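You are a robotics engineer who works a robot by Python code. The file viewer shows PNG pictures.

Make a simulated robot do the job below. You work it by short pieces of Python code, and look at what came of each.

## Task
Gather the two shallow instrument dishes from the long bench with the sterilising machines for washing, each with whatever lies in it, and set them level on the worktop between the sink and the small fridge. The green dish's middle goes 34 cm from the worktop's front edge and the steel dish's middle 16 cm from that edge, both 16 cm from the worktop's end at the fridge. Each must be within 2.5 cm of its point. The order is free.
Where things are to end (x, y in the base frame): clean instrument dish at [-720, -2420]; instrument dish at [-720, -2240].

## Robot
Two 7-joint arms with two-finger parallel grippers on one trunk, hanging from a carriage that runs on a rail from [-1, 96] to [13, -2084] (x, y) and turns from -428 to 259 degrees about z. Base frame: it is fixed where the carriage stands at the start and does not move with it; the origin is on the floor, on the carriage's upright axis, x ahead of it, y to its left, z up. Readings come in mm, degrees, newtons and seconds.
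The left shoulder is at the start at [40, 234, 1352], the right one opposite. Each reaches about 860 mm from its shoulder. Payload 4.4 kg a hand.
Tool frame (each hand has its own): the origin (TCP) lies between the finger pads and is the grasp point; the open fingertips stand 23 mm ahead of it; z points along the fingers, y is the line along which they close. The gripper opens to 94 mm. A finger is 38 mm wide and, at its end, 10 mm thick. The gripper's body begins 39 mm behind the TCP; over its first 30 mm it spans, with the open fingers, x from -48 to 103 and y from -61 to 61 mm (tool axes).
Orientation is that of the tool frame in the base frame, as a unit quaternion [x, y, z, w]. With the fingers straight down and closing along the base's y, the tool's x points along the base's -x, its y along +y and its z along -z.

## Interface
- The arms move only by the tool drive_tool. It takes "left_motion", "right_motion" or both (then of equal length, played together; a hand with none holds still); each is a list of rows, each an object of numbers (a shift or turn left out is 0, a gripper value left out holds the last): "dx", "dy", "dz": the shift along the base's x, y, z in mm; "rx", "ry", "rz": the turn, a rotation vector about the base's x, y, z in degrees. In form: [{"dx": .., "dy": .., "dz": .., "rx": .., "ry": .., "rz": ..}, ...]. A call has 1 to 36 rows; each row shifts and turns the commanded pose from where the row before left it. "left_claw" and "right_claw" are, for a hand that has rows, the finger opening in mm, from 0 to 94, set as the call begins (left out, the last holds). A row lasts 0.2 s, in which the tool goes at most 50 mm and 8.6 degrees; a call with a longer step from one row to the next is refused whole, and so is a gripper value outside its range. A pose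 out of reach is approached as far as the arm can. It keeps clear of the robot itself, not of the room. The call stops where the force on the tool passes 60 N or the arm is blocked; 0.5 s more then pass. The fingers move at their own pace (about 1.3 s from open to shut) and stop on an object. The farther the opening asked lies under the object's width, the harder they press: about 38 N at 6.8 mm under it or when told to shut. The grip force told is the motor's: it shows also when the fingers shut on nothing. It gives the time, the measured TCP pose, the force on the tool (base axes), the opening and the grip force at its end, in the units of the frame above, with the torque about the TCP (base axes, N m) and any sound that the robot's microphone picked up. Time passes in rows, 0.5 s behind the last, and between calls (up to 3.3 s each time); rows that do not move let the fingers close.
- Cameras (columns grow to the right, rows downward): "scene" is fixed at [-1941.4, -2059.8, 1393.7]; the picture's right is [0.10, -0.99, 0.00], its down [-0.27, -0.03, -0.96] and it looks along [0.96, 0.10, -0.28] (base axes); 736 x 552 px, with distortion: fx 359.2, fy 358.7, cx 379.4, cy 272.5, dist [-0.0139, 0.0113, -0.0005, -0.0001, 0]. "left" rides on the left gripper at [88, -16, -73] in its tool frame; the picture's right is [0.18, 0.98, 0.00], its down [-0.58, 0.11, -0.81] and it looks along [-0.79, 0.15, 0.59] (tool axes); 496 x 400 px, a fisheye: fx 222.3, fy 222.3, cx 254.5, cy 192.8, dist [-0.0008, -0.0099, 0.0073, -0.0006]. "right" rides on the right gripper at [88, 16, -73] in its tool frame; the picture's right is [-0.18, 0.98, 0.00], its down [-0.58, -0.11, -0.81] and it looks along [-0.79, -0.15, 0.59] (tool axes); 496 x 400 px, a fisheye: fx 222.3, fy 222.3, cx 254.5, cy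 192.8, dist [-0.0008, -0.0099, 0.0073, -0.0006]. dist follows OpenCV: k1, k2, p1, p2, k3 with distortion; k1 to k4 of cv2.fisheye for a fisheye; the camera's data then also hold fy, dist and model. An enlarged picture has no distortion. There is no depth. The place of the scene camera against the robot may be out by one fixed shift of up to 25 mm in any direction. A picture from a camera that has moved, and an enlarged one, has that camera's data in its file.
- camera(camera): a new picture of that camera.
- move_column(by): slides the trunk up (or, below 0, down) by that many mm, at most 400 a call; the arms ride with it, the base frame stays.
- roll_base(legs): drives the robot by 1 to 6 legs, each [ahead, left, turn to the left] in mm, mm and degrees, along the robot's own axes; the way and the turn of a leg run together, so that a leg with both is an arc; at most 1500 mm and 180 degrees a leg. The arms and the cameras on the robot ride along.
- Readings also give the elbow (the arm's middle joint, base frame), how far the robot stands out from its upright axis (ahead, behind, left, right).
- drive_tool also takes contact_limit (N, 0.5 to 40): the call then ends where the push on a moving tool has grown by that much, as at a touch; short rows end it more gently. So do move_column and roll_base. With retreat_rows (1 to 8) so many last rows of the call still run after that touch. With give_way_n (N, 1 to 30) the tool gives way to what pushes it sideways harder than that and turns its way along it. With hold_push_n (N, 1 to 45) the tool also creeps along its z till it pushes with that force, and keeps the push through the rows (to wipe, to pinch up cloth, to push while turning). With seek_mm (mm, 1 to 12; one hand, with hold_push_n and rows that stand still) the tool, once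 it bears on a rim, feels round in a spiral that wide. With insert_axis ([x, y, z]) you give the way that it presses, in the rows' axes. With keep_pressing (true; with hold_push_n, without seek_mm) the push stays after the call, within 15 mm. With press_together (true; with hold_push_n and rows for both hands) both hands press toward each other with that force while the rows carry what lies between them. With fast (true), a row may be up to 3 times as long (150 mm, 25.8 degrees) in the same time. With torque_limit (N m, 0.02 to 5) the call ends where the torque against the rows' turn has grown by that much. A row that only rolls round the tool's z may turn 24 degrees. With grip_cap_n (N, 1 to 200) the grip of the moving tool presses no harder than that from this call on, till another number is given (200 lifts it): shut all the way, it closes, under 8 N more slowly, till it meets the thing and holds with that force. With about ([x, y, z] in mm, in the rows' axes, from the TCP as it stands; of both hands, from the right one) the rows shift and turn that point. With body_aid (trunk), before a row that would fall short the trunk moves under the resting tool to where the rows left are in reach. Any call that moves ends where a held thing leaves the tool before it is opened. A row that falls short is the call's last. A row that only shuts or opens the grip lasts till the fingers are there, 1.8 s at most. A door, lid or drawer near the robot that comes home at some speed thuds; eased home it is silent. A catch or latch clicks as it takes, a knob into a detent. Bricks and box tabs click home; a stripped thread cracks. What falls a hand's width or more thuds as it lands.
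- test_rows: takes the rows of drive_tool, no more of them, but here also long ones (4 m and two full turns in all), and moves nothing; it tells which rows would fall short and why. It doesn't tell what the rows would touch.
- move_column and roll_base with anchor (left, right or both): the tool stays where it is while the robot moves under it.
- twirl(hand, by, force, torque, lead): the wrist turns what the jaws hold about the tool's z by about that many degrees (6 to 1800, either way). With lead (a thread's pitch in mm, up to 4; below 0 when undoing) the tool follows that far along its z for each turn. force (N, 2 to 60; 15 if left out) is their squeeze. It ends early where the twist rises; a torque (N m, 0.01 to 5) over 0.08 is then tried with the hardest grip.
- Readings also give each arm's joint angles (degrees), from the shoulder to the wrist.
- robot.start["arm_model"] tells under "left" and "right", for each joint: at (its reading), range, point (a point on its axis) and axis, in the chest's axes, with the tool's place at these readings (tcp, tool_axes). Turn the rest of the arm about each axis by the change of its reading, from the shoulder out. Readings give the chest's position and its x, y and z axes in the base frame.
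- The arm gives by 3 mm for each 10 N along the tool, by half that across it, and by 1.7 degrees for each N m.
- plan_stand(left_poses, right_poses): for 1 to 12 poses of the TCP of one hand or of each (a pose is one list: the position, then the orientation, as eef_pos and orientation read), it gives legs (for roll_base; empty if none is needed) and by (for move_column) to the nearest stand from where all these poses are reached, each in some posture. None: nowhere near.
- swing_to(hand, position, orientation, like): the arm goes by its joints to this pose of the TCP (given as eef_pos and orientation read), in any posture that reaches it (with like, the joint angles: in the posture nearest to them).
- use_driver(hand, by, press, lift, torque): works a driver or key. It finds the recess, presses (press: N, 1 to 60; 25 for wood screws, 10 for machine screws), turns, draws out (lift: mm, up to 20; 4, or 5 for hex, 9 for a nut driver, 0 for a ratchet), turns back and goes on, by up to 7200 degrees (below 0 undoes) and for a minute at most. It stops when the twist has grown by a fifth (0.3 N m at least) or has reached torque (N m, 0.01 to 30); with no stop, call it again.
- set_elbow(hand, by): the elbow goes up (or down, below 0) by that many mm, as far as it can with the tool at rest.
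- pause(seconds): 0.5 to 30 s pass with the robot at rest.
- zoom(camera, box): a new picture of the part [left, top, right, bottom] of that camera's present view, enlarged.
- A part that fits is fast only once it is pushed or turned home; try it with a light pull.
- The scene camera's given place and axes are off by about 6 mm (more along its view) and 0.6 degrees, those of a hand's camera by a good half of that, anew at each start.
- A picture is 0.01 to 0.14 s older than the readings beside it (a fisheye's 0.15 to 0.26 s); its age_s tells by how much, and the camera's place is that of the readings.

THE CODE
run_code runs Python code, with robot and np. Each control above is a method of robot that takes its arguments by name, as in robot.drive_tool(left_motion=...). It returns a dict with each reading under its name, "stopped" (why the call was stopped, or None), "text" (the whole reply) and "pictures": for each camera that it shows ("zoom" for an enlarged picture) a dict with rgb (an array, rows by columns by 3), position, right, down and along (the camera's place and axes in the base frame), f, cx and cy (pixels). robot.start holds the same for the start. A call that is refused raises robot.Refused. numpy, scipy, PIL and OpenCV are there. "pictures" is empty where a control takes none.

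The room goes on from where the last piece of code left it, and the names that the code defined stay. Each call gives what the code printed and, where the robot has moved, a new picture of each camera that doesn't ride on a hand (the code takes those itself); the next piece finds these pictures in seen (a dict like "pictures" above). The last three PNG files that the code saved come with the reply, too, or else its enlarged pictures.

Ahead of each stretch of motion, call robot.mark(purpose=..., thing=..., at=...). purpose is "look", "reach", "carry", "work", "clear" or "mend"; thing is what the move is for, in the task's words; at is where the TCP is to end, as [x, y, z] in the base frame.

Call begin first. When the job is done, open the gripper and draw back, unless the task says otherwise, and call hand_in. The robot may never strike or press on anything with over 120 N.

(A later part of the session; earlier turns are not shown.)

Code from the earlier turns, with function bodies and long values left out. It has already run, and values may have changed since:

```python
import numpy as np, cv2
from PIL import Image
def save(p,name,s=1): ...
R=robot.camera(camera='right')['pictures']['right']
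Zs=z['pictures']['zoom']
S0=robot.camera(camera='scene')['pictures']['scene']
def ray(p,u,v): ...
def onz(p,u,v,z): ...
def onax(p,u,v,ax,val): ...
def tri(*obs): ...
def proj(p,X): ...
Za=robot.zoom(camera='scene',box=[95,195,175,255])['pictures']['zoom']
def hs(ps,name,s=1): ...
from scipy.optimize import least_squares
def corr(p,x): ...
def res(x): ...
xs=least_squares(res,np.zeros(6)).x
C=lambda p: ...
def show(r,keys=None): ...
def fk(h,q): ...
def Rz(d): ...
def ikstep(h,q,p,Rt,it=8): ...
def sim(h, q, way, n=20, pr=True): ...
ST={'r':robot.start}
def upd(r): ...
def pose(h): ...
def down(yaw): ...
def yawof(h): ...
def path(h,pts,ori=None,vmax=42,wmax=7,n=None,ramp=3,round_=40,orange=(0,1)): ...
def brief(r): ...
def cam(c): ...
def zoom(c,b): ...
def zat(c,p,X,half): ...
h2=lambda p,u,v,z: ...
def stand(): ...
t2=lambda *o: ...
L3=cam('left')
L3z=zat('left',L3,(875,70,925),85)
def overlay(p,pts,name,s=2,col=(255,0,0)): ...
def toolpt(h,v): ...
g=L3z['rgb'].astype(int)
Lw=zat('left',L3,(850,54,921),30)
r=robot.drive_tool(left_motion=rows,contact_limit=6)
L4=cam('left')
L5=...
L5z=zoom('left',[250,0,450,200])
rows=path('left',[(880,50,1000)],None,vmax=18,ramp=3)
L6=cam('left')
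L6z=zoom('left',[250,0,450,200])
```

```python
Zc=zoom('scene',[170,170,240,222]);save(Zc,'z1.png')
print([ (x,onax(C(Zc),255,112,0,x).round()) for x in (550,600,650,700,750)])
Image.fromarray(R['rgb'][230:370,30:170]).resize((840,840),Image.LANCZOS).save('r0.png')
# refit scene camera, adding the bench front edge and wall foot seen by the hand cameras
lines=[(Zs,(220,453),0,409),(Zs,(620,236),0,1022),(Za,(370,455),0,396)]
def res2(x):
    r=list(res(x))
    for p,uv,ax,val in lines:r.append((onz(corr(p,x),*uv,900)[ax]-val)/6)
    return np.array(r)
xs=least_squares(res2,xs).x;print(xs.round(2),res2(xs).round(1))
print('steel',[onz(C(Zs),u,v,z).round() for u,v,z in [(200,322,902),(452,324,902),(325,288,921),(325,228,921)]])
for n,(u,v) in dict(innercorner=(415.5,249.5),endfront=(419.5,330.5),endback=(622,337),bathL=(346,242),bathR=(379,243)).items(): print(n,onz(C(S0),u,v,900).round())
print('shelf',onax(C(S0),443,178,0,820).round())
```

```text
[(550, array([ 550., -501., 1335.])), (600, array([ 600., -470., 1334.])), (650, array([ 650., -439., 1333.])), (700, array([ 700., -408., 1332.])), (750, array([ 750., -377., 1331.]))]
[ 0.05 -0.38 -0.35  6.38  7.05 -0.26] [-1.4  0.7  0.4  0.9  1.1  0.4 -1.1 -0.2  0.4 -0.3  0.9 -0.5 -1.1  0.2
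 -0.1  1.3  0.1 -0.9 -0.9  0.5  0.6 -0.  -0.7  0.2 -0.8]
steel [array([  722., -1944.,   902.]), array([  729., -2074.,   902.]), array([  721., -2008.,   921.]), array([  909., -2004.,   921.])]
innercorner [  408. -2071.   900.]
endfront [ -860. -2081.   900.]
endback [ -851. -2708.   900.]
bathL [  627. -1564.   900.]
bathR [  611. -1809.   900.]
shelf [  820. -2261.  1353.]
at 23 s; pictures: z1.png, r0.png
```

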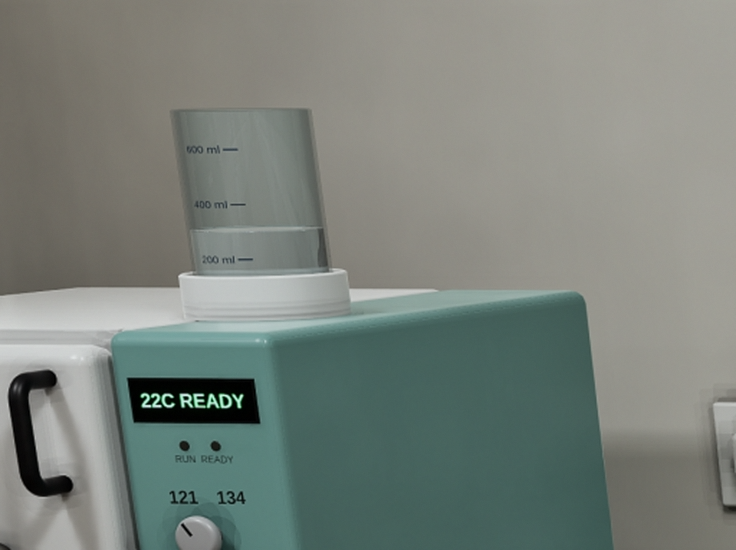

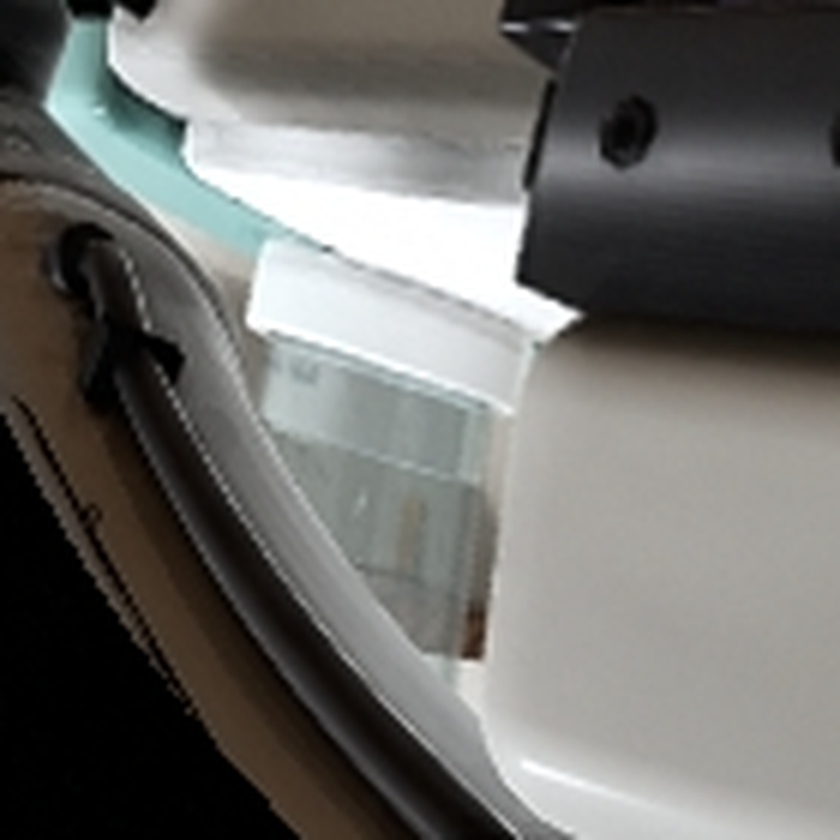

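```python
print('holder',tri((R,95,286),(C(Zc),265,295)))
brief(robot.move_column(by=130))
s=stand()
pl=[(790,15,1215),(660,-30,1280),(490,-165,1285),(315,-310,1265)]
sim('left',np.array(ST['r']['left_joint angles']),[(s,pose('left')[0],0)]+[(s,p,0) for p in pl]);
zr=pose('right')[0][2]
sim('right',np.array(ST['r']['right_joint angles']),[(s,pose('right')[0],-69),(s,(-190,-430,zr),-109)]);
rl=path('left',pl,None,vmax=38,ramp=4,round_=60)
rr=path('right',[(-190,-430,zr)],down(-109),n=len(rl))
print(len(rl),robot.test_rows(left_motion=rl,right_motion=rr)['text'])
L7=cam('left');save(L7,'l.png',1.6)
```

```text
holder (array([ 614.8, -447.9, 1212.5]), [0.4, 0.4])
stopped: None t 24.9 base [1.0, -4.2, -69.1] chest [-0.3, 0.4, 1343.4] out [448.0, 94.0, 893.0, 447.0]
  left [880.4, 48.4, 1131.7] [0.0, 1.0, 0.0, 0.001] F [-0.6, 0.0, -1.5] M [-0.12, 0.04, 0.01] w 2.0 38.2 q [58.4, 94.7, -74.0, 55.4, 100.9, -78.7, 29.0] elb [586.0, 177.9, 1353.4]
  right [72.3, -372.3, 1177.8] [0.567, 0.824, 0.0, 0.001] F [-0.1, -0.9, 0.5] M [-0.02, 0.03, 0.02] w 93.9 0.0 q [69.1, 26.2, -68.3, 126.3, -98.6, 110.5, -85.0] elb [-216.8, -480.5, 1231.4]
left q [ 61. 107. -67.  85.  99. -86.  49.] elbow [ 552.  239. 1394.] err 0.0
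left q [ 63. 113. -57. 112. 103. -94.  72.] elbow [ 528.  268. 1414.] err 0.0
left q [  64.   85.  -42.  131.  103. -108.  117.] elbow [ 601.  124. 1340.] err 0.0
left q [  74.   42.  -54.  126.   95. -117.  151.] elbow [ 552. -141. 1278.] err 0.0
right q [ 57.  77. -55. 139. -92.  98. -81.] elbow [-503. -345. 1298.] err 0.0
23 every row is in reach
at 25 s; pictures: scene, l.png
```

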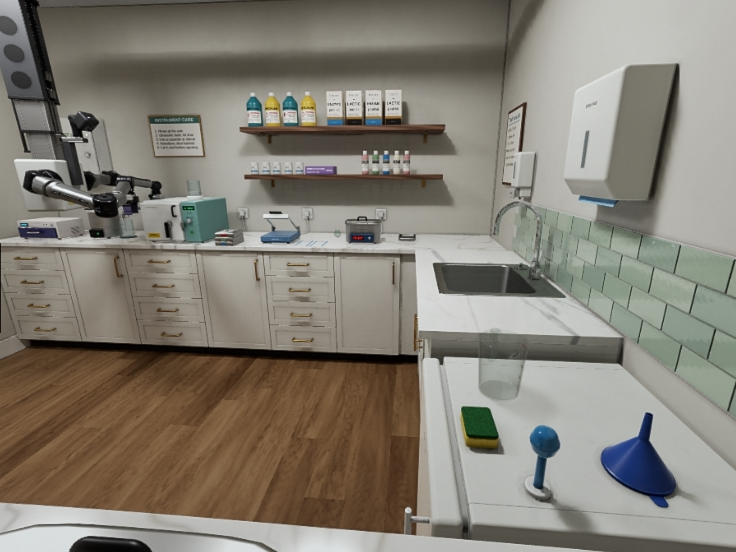

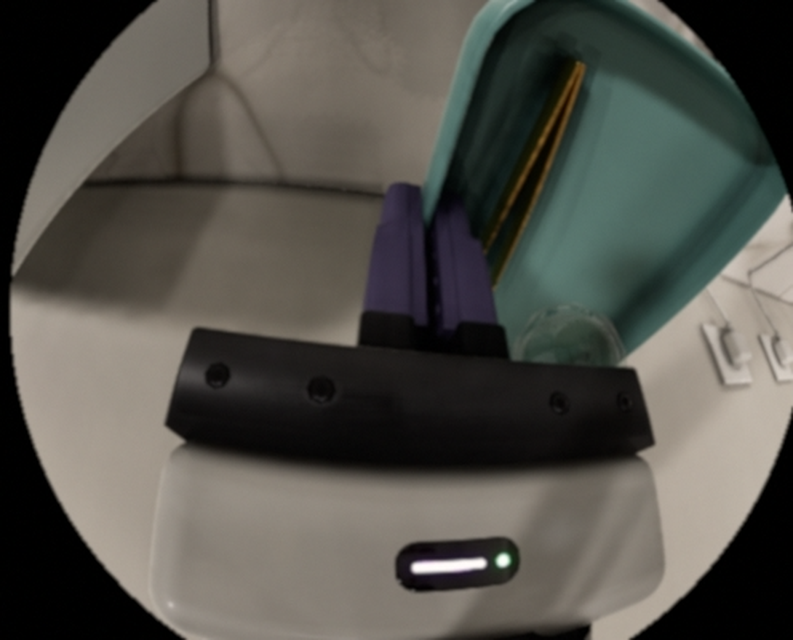

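```python
pl=[(800,15,1215),(630,-35,1275)]
rl=path('left',pl,None,vmax=34,ramp=4,round_=60)
rr=path('right',[(-120,-450,zr+10)],down(-104),n=len(rl))
sim('right',np.array(ST['r']['right_joint angles']),[(s,pose('right')[0],-69),(s,(-120,-450,zr+10),-104)]);
t=robot.test_rows(left_motion=rl,right_motion=rr)['text'];print(len(rl),t)
if t.startswith('every'):
    brief(robot.drive_tool(left_motion=rl,right_motion=rr))
    L7=cam('left');R7=cam('right');hs([L7,R7],'l.png',1.6)
```

```text
right q [ 63.  61. -57. 133. -93. 105. -78.] elbow [-433. -409. 1266.] err 0.0
13 every row is in reach
stopped: None t 28.1 base [1.0, -4.2, -69.1] chest [0.8, 0.4, 1347.0] out [430.0, 128.0, 660.0, 630.0]
  left [630.6, -34.9, 1273.9] [0.0, 1.0, 0.0, 0.001] F [-0.4, 0.0, -1.1] M [-0.12, 0.07, -0.01] w 2.0 37.8 q [64.5, 113.9, -58.3, 118.1, 102.7, -92.5, 76.4] elb [522.1, 273.4, 1414.8]
  right [-118.2, -451.7, 1188.3] [0.789, 0.615, 0.003, -0.002] F [0.9, 0.1, -0.3] M [0.01, 0.0, -0.02] w 93.9 0.0 q [74.4, 64.1, -71.0, 132.6, -91.3, 98.0, -77.6] elb [-438.9, -409.3, 1303.1]
  > left joints allow a turn about the tool's z of: [250.0, -100.0]
  > right joints allow a turn about the tool's z of: [250.0, -90.0]
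at 28 s; pictures: scene, l.png
```

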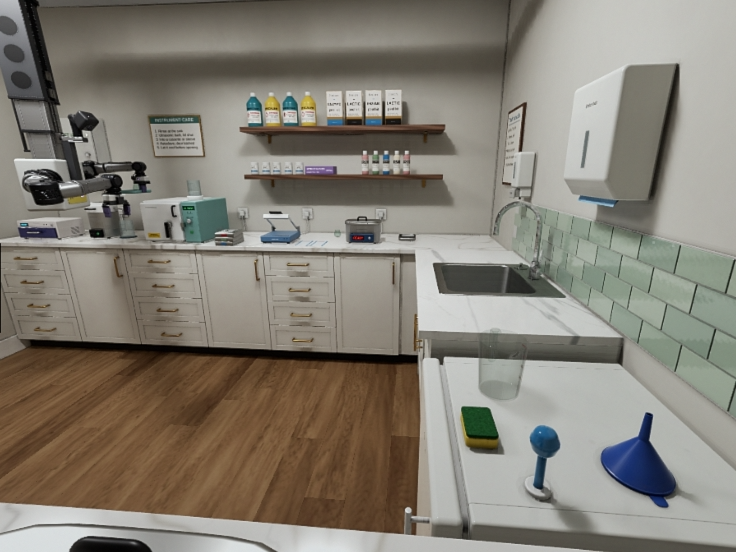

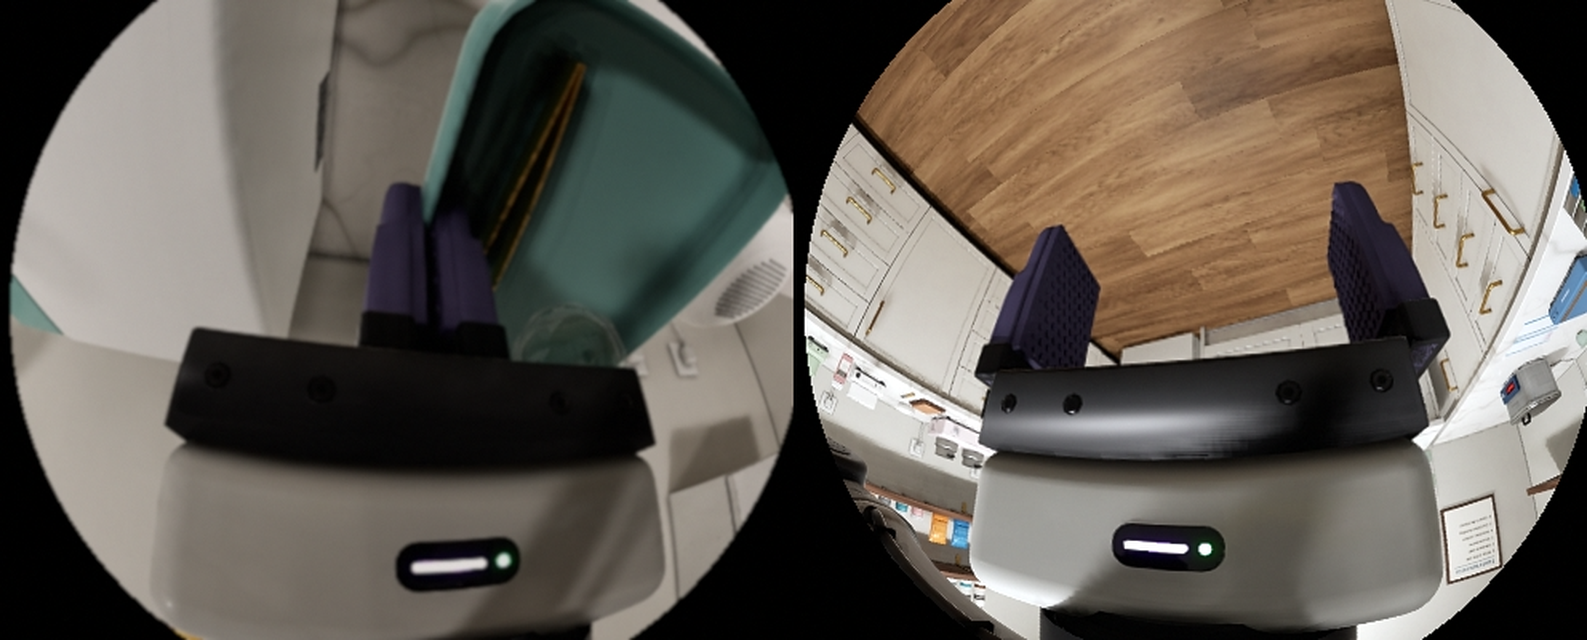

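```python
RAIL=np.degrees(np.arctan2(-2180,14))
def leg(dist,turn,head):
    th=np.radians(turn);k=1 if abs(th)<1e-6 else np.sin(th/2)/(th/2)
    a=np.radians(RAIL-head-turn/2);return [round(dist/k*np.cos(a),1),round(dist/k*np.sin(a),1),turn]
hd=ST['r']['robot x, y, heading'][2]
lg=leg(520,54,hd);print(lg)
robot.mark(purpose='carry',thing='green instrument dish',at=[-720,-2356,928])
brief(robot.roll_base(legs=[lg]))
L8=cam('left');R8=cam('right');hs([L8,R8],'l.png',1.6)
```

```text
[np.float64(364.4), np.float64(-398.2), 54]
stopped: None t 31.1 base [6.7, -526.4, -14.2] chest [4.1, -528.1, 1346.8] out [430.0, 128.0, 659.0, 630.0]
  left [394.7, -32.6, 1276.1] [-0.46, 0.888, 0.001, 0.0] F [-0.1, -0.6, -1.6] M [-0.1, -0.09, 0.01] w 2.0 38.4 q [64.5, 113.9, -58.2, 118.2, 102.7, -92.5, 76.3] elb [79.4, 60.9, 1419.3]
  right [304.8, -884.7, 1189.7] [0.416, 0.909, -0.001, 0.001] F [0.3, 0.9, 0.4] M [0.03, 0.03, -0.02] w 93.9 0.0 q [74.5, 64.0, -71.1, 132.8, -91.6, 98.3, -77.4] elb [86.7, -1121.9, 1304.7]
  > cut short: leg 1
at 31 s; pictures: scene, l.png
```

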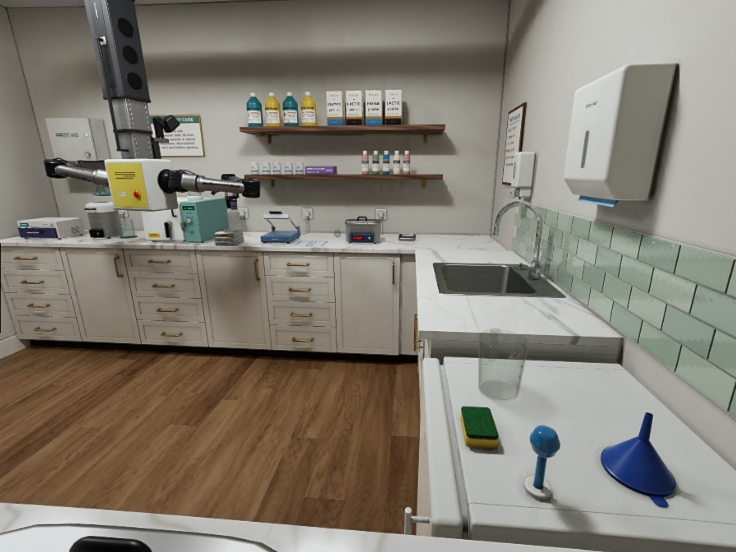

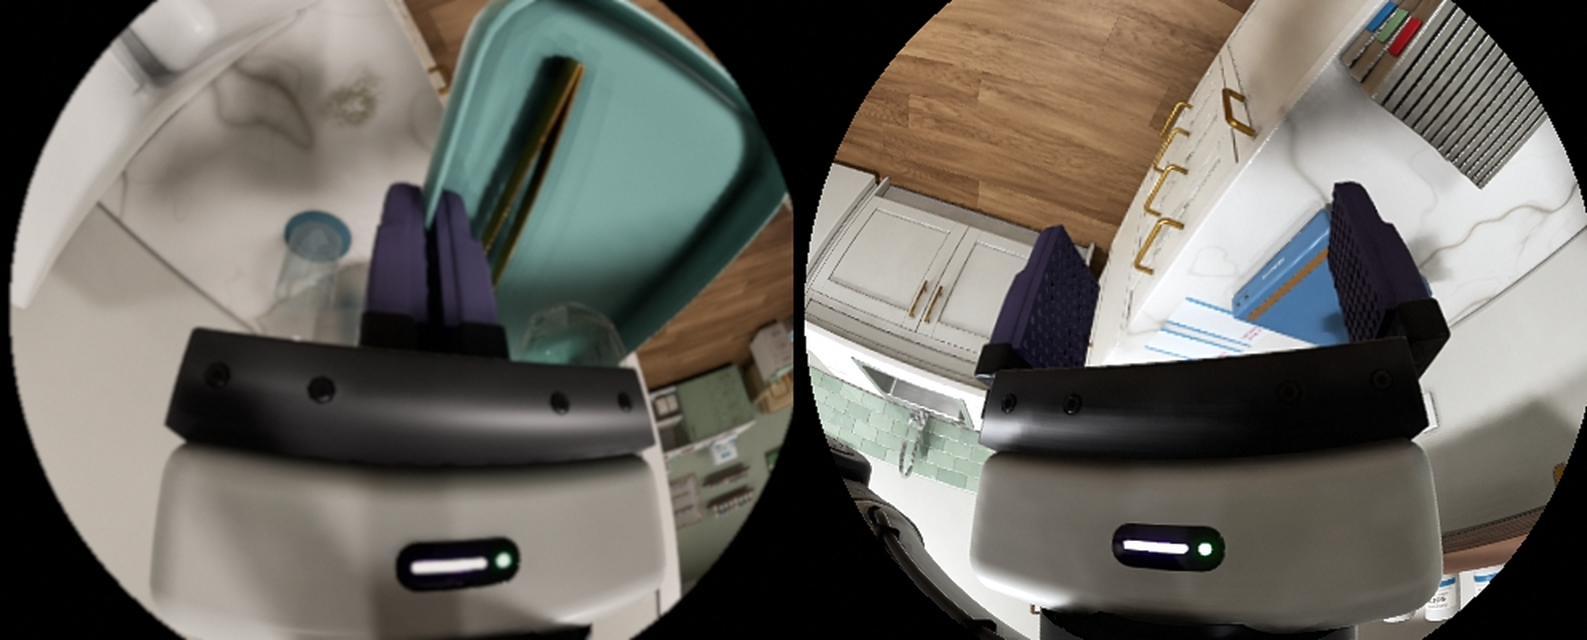

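```python
hd=ST['r']['robot x, y, heading'][2]
lg=leg(1380,75,hd);print(lg)
robot.mark(purpose='reach',thing='steel instrument dish',at=[815,-2073,928])
brief(robot.roll_base(legs=[[float(x) for x in lg]]))
L9=cam('left');R9=cam('right');hs([L9,R9],'l.png',1.6)
```

```text
[np.float64(-578.1), np.float64(-1366.4), 75]
stopped: None t 38.5 base [12.8, -1902.5, 61.0] chest [11.3, -1902.7, 1347.7] out [430.0, 128.0, 660.0, 630.0]
  left [-364.3, -1395.7, 1275.1] [0.905, -0.426, -0.001, 0.0] F [0.4, -0.6, -2.8] M [0.05, -0.08, -0.02] w 2.0 38.2 q [64.5, 113.9, -58.2, 118.1, 102.7, -92.6, 76.3] elb [-532.7, -1673.2, 1414.8]
  right [433.9, -1705.8, 1189.1] [-0.222, 0.975, 0.0, 0.001] F [0.4, -0.2, 0.6] M [-0.03, -0.06, 0.01] w 93.9 0.0 q [74.5, 64.0, -71.1, 132.8, -91.6, 98.2, -77.4] elb [609.5, -1976.0, 1305.1]
  > cut short: leg 1
at 38 s; pictures: scene, l.png
```

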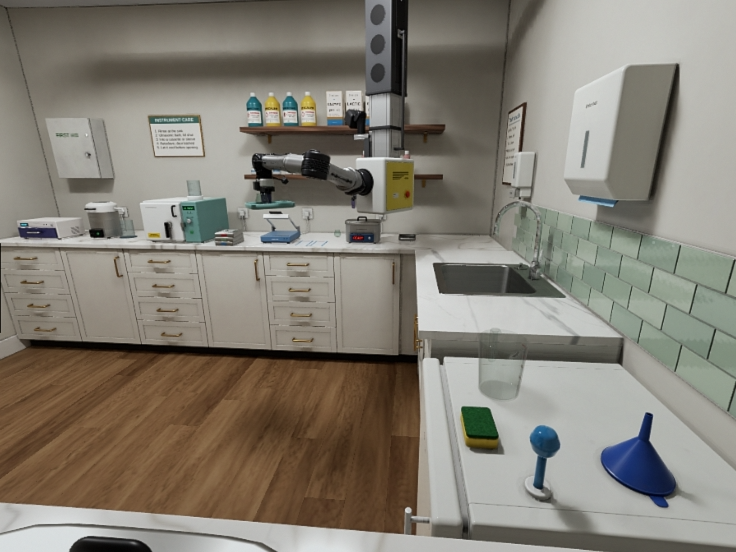

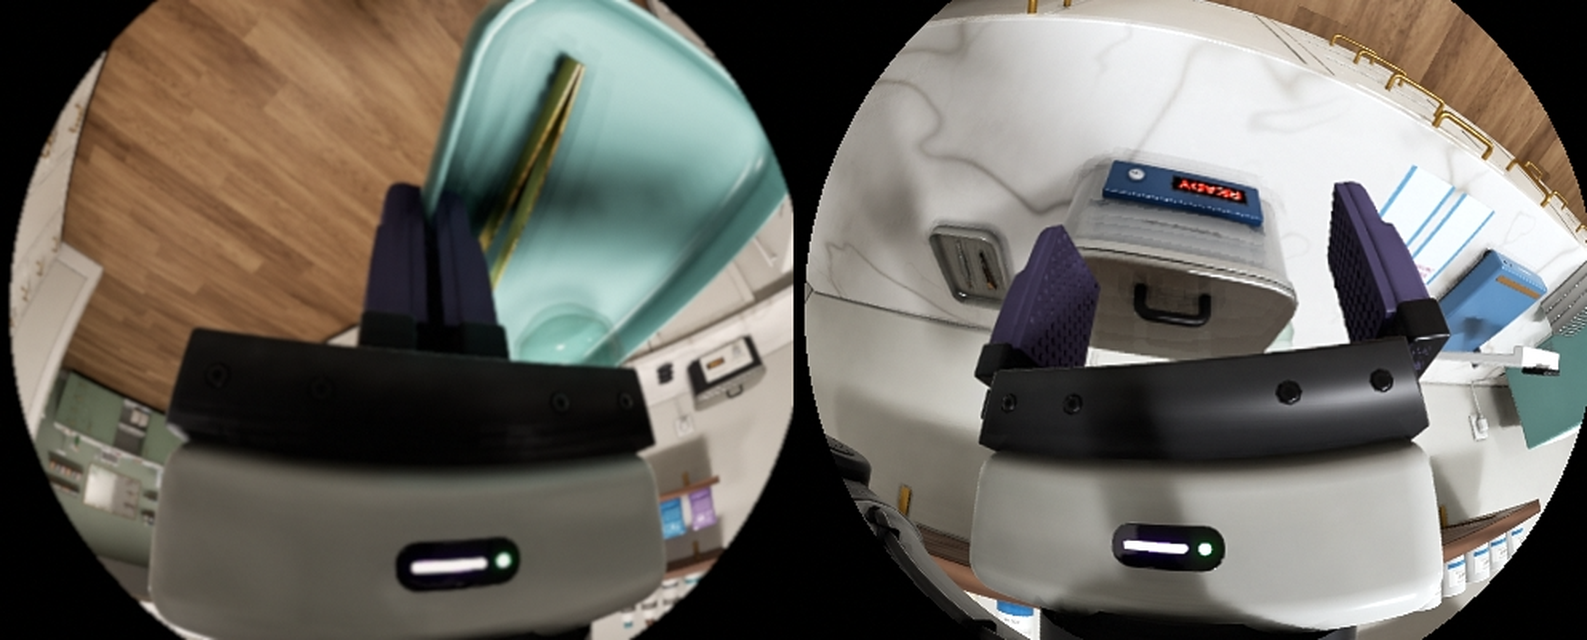

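```python
R9z=zat('right',R9,(815,-2008,912),36);save(R9z,'rz.png',2)
Zs2=zoom('scene',[385,218,435,256])
print(proj(R9,[(815,-2008,912)]))
print('shelf edge',[onax(R9,(u-794)/1.6,v/1.6,2,1330).round() for u,v in [(930,575),(1500,545)]])
print('wall foot',[onz(R9,(u-794)/1.6,v/1.6,900).round() for u,v in [(830,297),(960,322)]])
save(R9,'r.png',2.5)
```

```text
[[110.4013525  171.00059236]]
shelf edge [array([  631., -1860.,  1330.]), array([  565., -1364.,  1330.])]
wall foot [array([ 1034., -2572.,   900.]), array([ 1011., -2098.,   900.])]
at 38 s; pictures: rz.png, r.png
```

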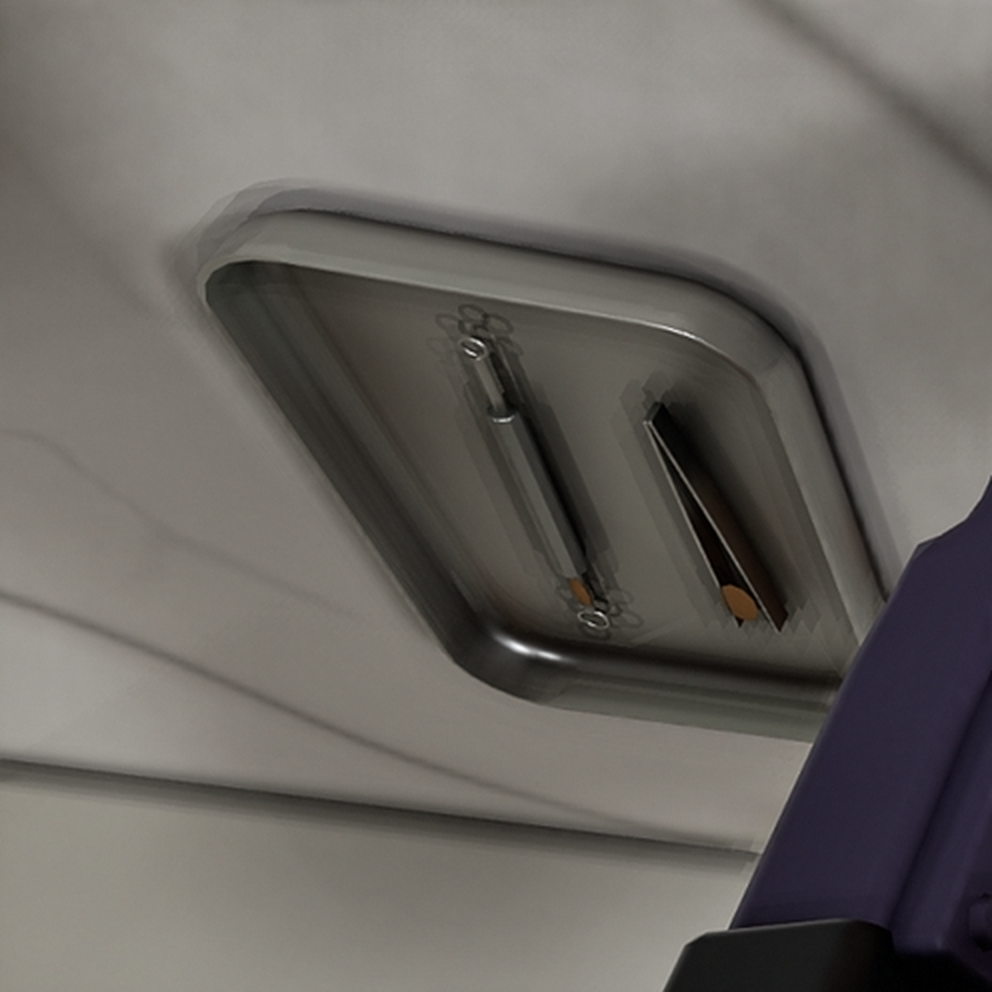

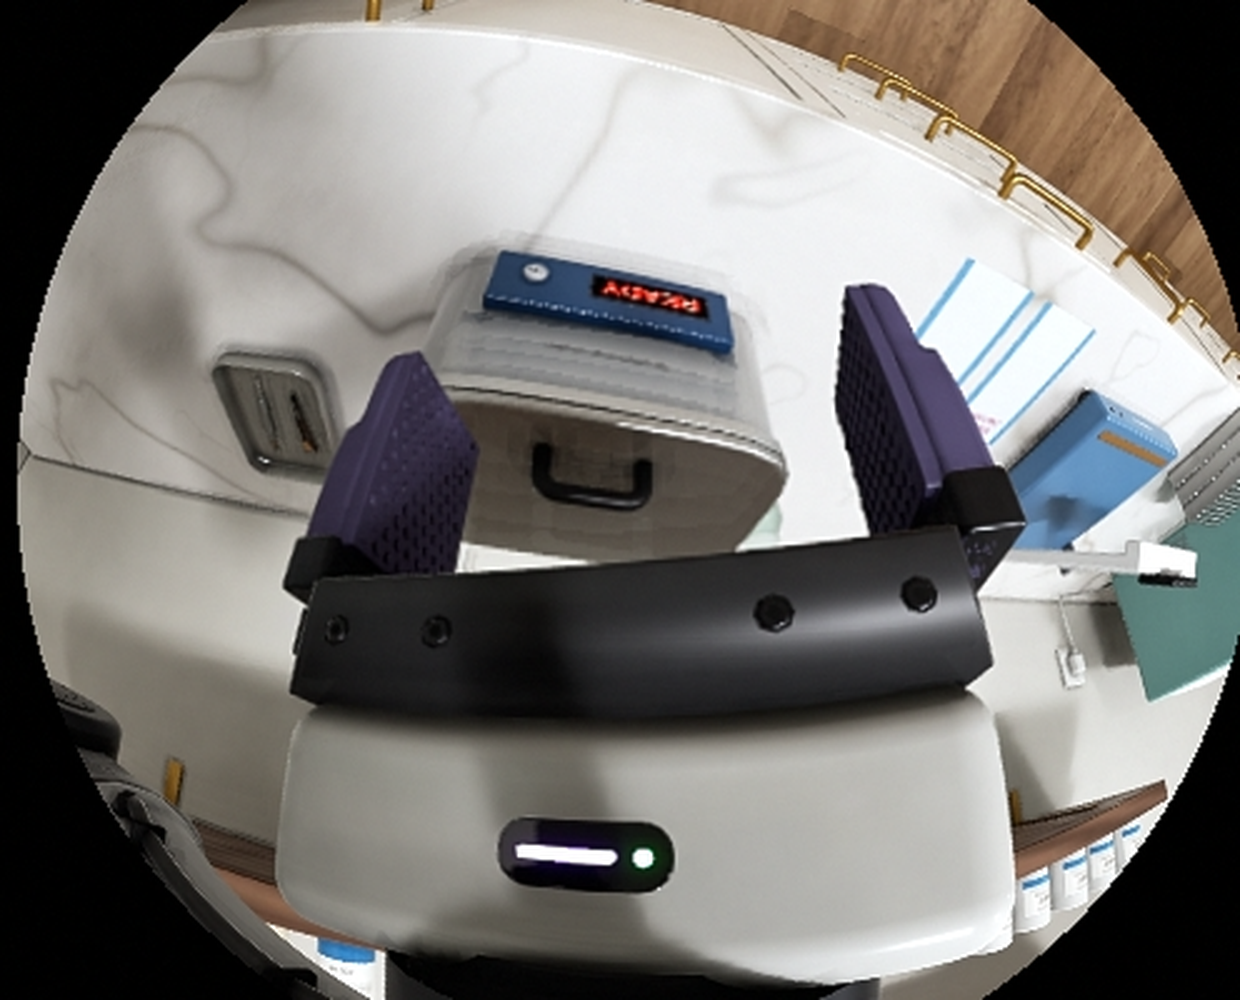

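```python
print('near rim',[h2(R9z,u,v,921) for u,v in[(300,263),(480,296),(650,325)]],'bottom',[h2(R9z,u,v,902) for u,v in[(350,213),(650,267)]])
print('right rim',[h2(R9z,u,v,921) for u,v in[(222,325),(335,490),(445,648)]])
print('left rim',[h2(R9z,u,v,921) for u,v in[(760,392),(850,630)]],'far',[h2(R9z,u,v,921) for u,v in[(560,707),(800,741)]])
print('tool',[h2(R9z,u,v,908) for u,v in[(473,348),(594,621)]],'tw',[h2(R9z,u,v,910) for u,v in[(647,422),(738,603)]])
print('shelf corner',tri((R9,1165/2.5,783/2.5),(C(S0),244,178)))
print('shelf under edge',[onax(R9,u/2.5,v/2.5,0,820).round() for u,v in [(270,885),(1030,848)]])
s=stand();y0=yawof('right');print(s,y0)
pr=[(560,-1960,1150),(720,-2060,1060),(800,-2073,1000),(815,-2073,928)]
sim('right',np.array(ST['r']['right_joint angles']),[(s,pose('right')[0],y0)]+[(s,p,y) for p,y in zip(pr,(10,0,0,0))]);
```

```text
near rim [array([  716.1, -2036.3,   921. ]), array([  716.3, -1998.3,   921. ]), array([  715.7, -1960.8,   921. ])] bottom [array([  715.6, -2034.4,   902. ]), array([  714.9, -1967.9,   902. ])]
right rim [array([  743.5, -2064. ,   921. ]), array([  804. , -2062.9,   921. ]), array([  875.5, -2061.2,   921. ])]
left rim [array([  733.3, -1940.1,   921. ]), array([  833.4, -1938.7,   921. ])] far [array([  900.4, -2037.4,   921. ]), array([  900.8, -1967.2,   921. ])]
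tool [array([  750.5, -2017. ,   908. ]), array([  868. , -2023.3,   908. ])] tw [array([  765.9, -1979.6,   910. ]), array([  843.7, -1975.9,   910. ])]
shelf corner (array([ 779.4, -759.6, 1353. ]), [0.6, 0.6])
shelf under edge [array([  820., -1897.,  1348.]), array([  820., -1113.,  1355.])]
(11.3, -1902.7, 1347.7, 61.0) 25.654271653725086
right q [  66.  117.  -82.  135.  -92.   73. -109.] elbow [  479. -2261.  1410.] err 0.0
right q [  65.  111.  -97.   98.  -85.   59. -134.] elbow [  504. -2241.  1388.] err 0.0
right q [  66.   98. -106.   73.  -73.   54. -150.] elbow [  554. -2182.  1348.] err 0.0
right q [  60.   86. -115.   59.  -56.   44. -161.] elbow [  580. -2128.  1310.] err 0.0
at 38 s; pictures: none, as the robot has not moved
```

```python
pr=[(560,-1960,1145),(710,-2055,1050),(808,-2062,985)]
rr=path('right',pr,down(0.5),vmax=44,ramp=3,round_=60,orange=(0,0.85))
t=robot.test_rows(right_motion=rr+[dict(dz=-57)])['text'];print(len(rr),t)
if t.startswith('every'):
    robot.mark(purpose='reach',thing='steel instrument dish',at=[808,-2062,928])
    brief(robot.drive_tool(right_motion=rr,right_claw=22))
    R10=cam('right');R10z=zat('right',R10,(800,-2045,925),85)
    save(R10,'r.png',2);overlay(R10z,[(x,-2062,921) for x in range(740,880,15)],'rz.png')
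```

```text
17 every row is in reach
stopped: None t 42.3 base [12.8, -1902.7, 61.0] chest [11.8, -1904.6, 1348.2] out [313.0, 128.0, 660.0, 827.0]
  left [-364.7, -1396.1, 1275.1] [0.905, -0.426, -0.001, 0.0] F [1.0, -0.2, -1.3] M [0.02, -0.13, 0.03] w 2.0 37.6 q [63.7, 114.1, -58.0, 118.2, 102.8, -92.0, 76.2] elb [-534.6, -1676.9, 1421.0]
  right [806.8, -2063.4, 985.9] [-0.005, 1.0, 0.0, 0.0] F [-0.5, -0.3, 0.3] M [0.01, -0.01, -0.03] w 21.5 0.1 q [64.4, 93.9, -106.2, 69.6, -70.8, 52.2, -151.1] elb [564.8, -2167.2, 1338.5]
  > right joints allow a turn about the tool's z of: [320.0, -20.0]
at 42 s; pictures: scene, r.png, rz.png
```

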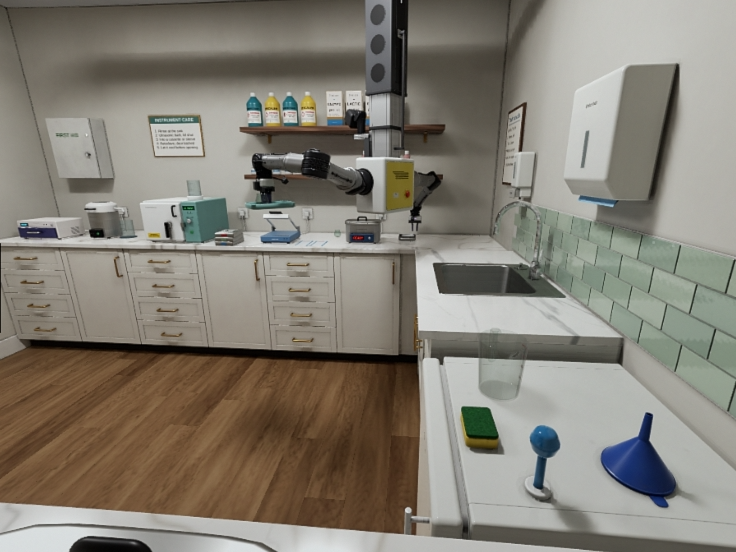

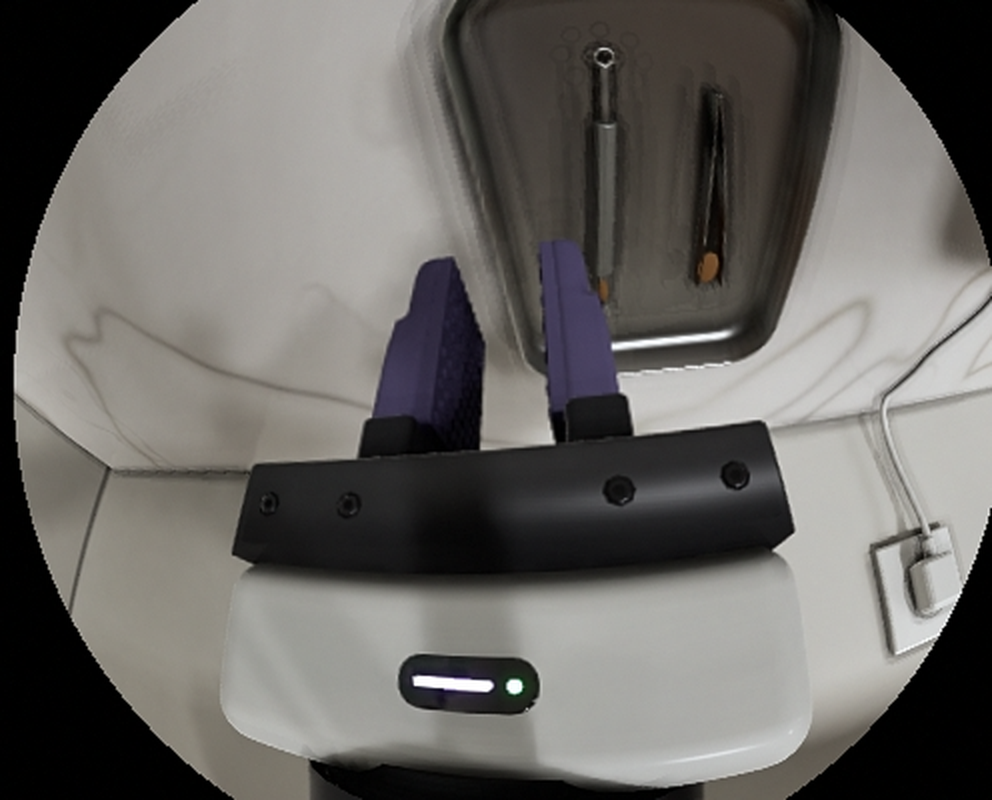

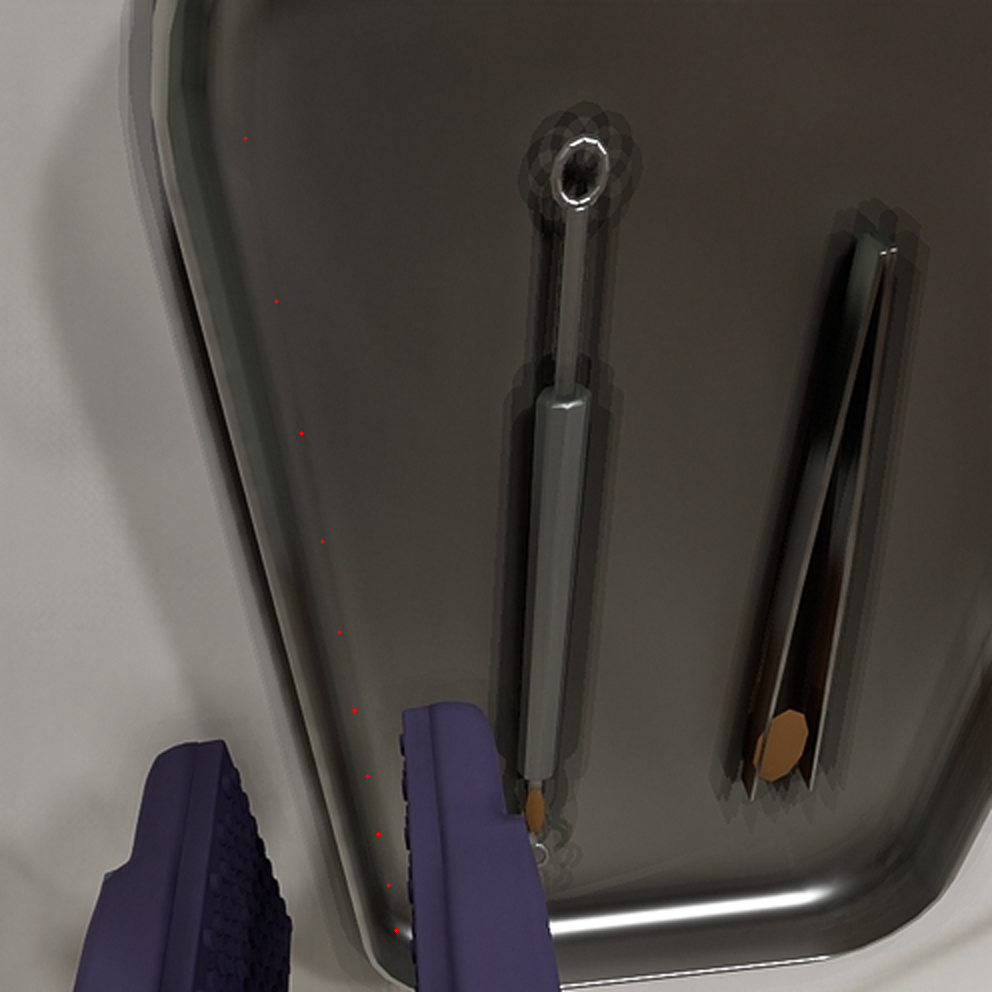

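```python
print((proj(R10z,toolpt('right',[[19,-10.75,23],[19,10.75,23]]))*2).round())
print('tw head',t2((R9z,647,422),(R10z,888,252)),'spot',t2((R9z,738,603),(R10z,782,745)),'loop',t2((R9z,473,348),(R10z,580,172)))
for z in(918,921,924):
    print(z,'outer',[h2(R10z,u,v,z) for u,v in[(180,245),(245,490),(290,655),(350,870)]])
    print('   far',[h2(R10z,u,v,z) for u,v in[(600,985),(820,958)]],'left',onz(R10,410,85,z).round(1),onz(R10,392,150,z).round(1))
Rn=zoom('right',[200,0,400,110]);Rw=zat('right',R10,(790,-2071,921),30)
hs([Rn,Rw],'rz.png',2)
```

```text
[[228. 744.]
 [394. 717.]]
tw head (array([  768.4, -1981.8,   907.1]), [0.7, 0.7]) spot (array([  849.2, -1978.6,   906.2]), [0.1, 0.1]) loop (array([  754.4, -2021.3,   903.4]), [1.3, 1.3])
918 outer [array([  748.3, -2072.5,   918. ]), array([  777.1, -2072. ,   918. ]), array([  804.5, -2071.4,   918. ]), array([  857.3, -2069.8,   918. ])]
   far [array([  909.1, -2013.6,   918. ]), array([  907.6, -1961. ,   918. ])] left [  791.7 -1940.9   918. ] [  862.1 -1940.2   918. ]
921 outer [array([  747.7, -2072. ,   921. ]), array([  775.9, -2071.5,   921. ]), array([  802.7, -2070.9,   921. ]), array([  854.3, -2069.3,   921. ])]
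   far [array([  905.1, -2014.4,   921. ]), array([  903.5, -1962.8,   921. ])] left [  790.1 -1943.2   921. ] [  859.  -1942.5   921. ]
924 outer [array([  747.1, -2071.4,   924. ]), array([  774.7, -2071. ,   924. ]), array([  800.8, -2070.3,   924. ]), array([  851.4, -2068.8,   924. ])]
   far [array([  901. , -2015.1,   924. ]), array([  899.5, -1964.7,   924. ])] left [  788.6 -1945.5   924. ] [  855.9 -1944.8   924. ]
at 42 s; pictures: rz.png
```

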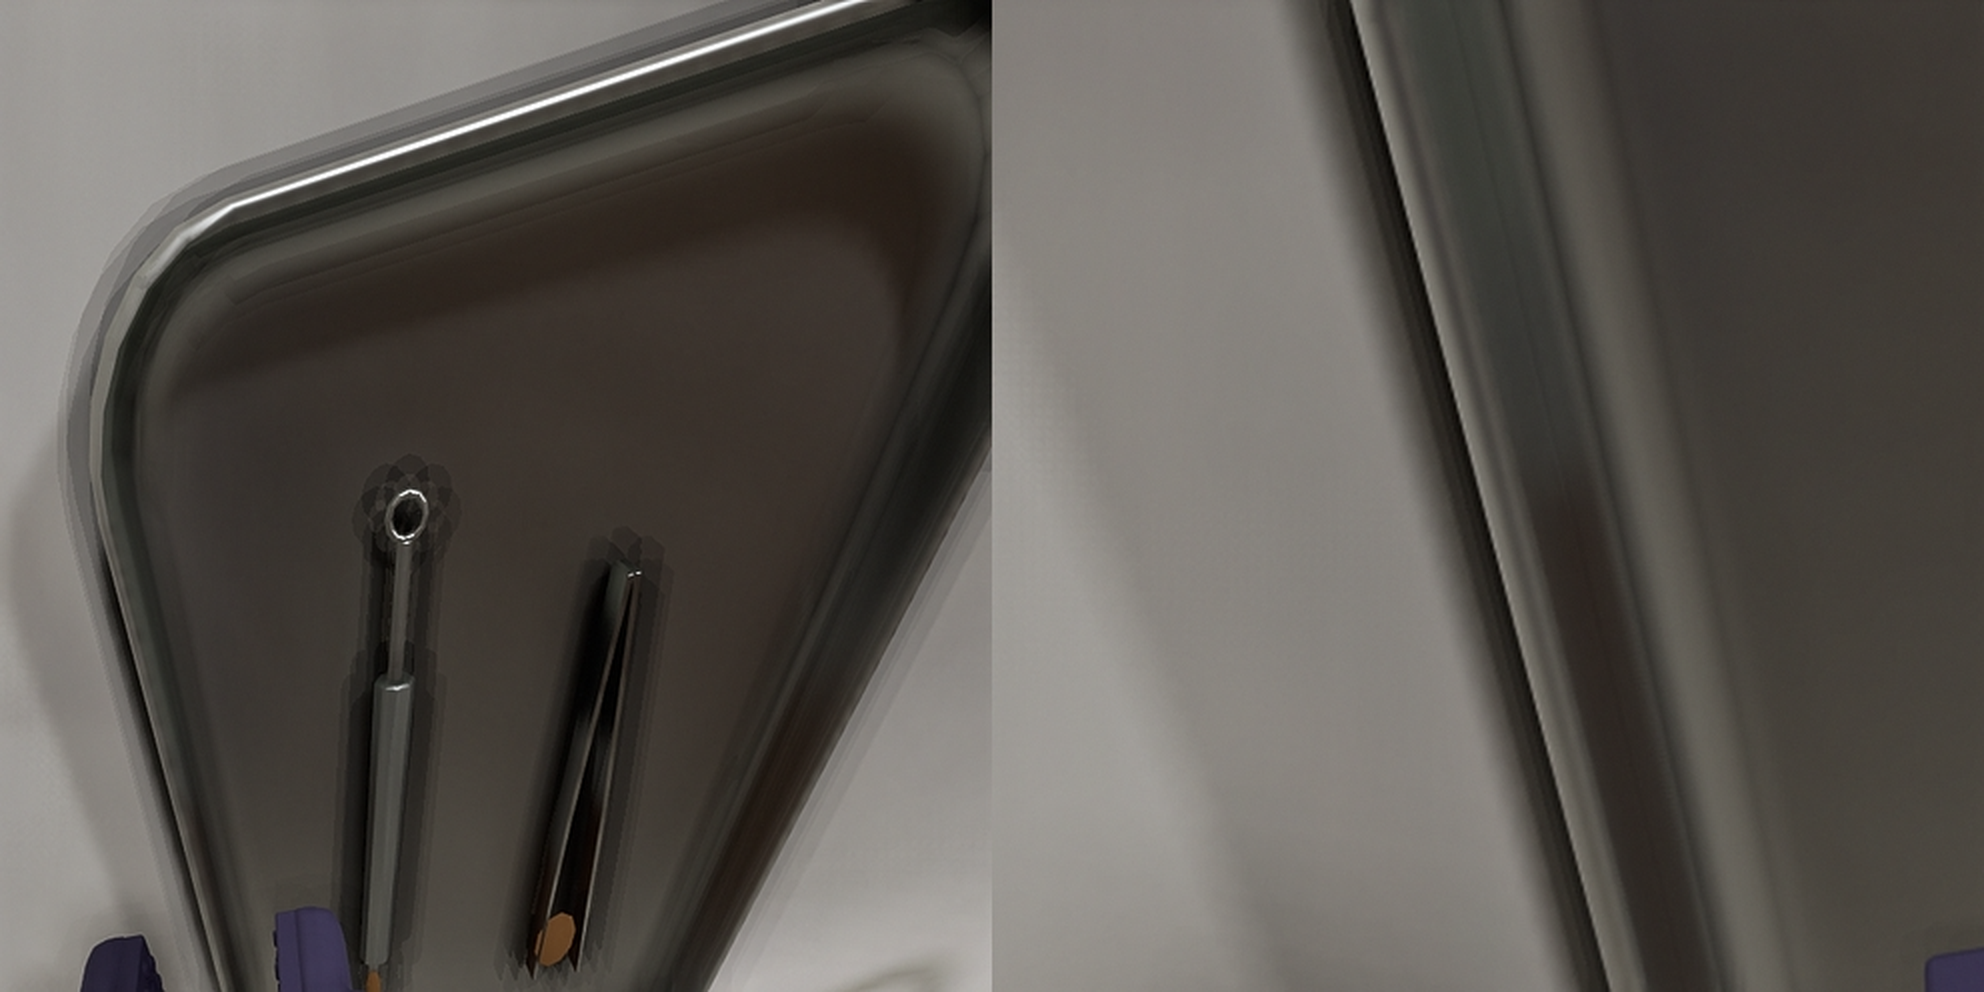

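```python
print('near',[h2(Rn,u,v,919) for u,v in[(300,178),(800,12)]])
rr=path('right',[(812,-2069.7,960),(812,-2069.7,928.5)],down(1.2),vmax=15,ramp=2,round_=10,orange=(0,.6))
r=robot.drive_tool(right_motion=rr,contact_limit=6);brief(r)
R11=cam('right')
if r['stopped'] is None and abs(r['right_eef_pos'][2]-928.5)<3:
    brief(robot.drive_tool(right_motion=[{}],right_claw=0))
R12=cam('right');hs([R11,R12],'r.png',1.8)
```

```text
near [array([  717.1, -2038.5,   919. ]), array([  716.4, -1984.8,   919. ])]
stopped: None t 45.1 base [12.8, -1902.7, 61.0] chest [11.8, -1904.5, 1348.2] out [313.0, 128.0, 660.0, 839.0]
  left [-364.8, -1396.0, 1275.2] [0.905, -0.426, -0.001, 0.0] F [0.4, 0.4, -1.6] M [0.02, -0.13, 0.0] w 2.0 38.2 q [63.7, 114.1, -58.0, 118.2, 102.8, -92.0, 76.2] elb [-534.6, -1676.9, 1421.0]
  right [814.8, -2069.1, 926.8] [-0.008, 1.0, -0.001, 0.0] F [0.1, 0.9, 0.3] M [0.0, 0.01, 0.0] w 21.5 0.0 q [57.4, 85.8, -111.0, 59.2, -57.5, 44.8, -160.3] elb [579.1, -2129.9, 1308.6]
  > right joints allow a turn about the tool's z of: [330.0, -10.0]
stopped: None t 45.9 base [12.8, -1902.7, 61.0] chest [11.9, -1904.6, 1348.2] out [313.0, 128.0, 660.0, 839.0]
  left [-364.7, -1396.1, 1275.2] [0.905, -0.426, -0.001, 0.0] F [0.5, 0.4, -1.8] M [0.06, -0.11, 0.0] w 2.0 37.5 q [63.7, 114.1, -58.0, 118.2, 102.8, -92.0, 76.2] elb [-534.6, -1676.9, 1421.0]
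  right [812.8, -2069.4, 927.0] [-0.007, 1.0, -0.001, 0.0] F [0.9, 0.0, 0.2] M [0.0, -0.04, -0.06] w 2.4 37.7 q [57.5, 86.1, -111.0, 59.6, -57.9, 44.7, -160.0] elb [578.7, -2130.4, 1309.8]
  > right joints allow a turn about the tool's z of: [330.0, -10.0]
at 46 s; pictures: scene, r.png
```

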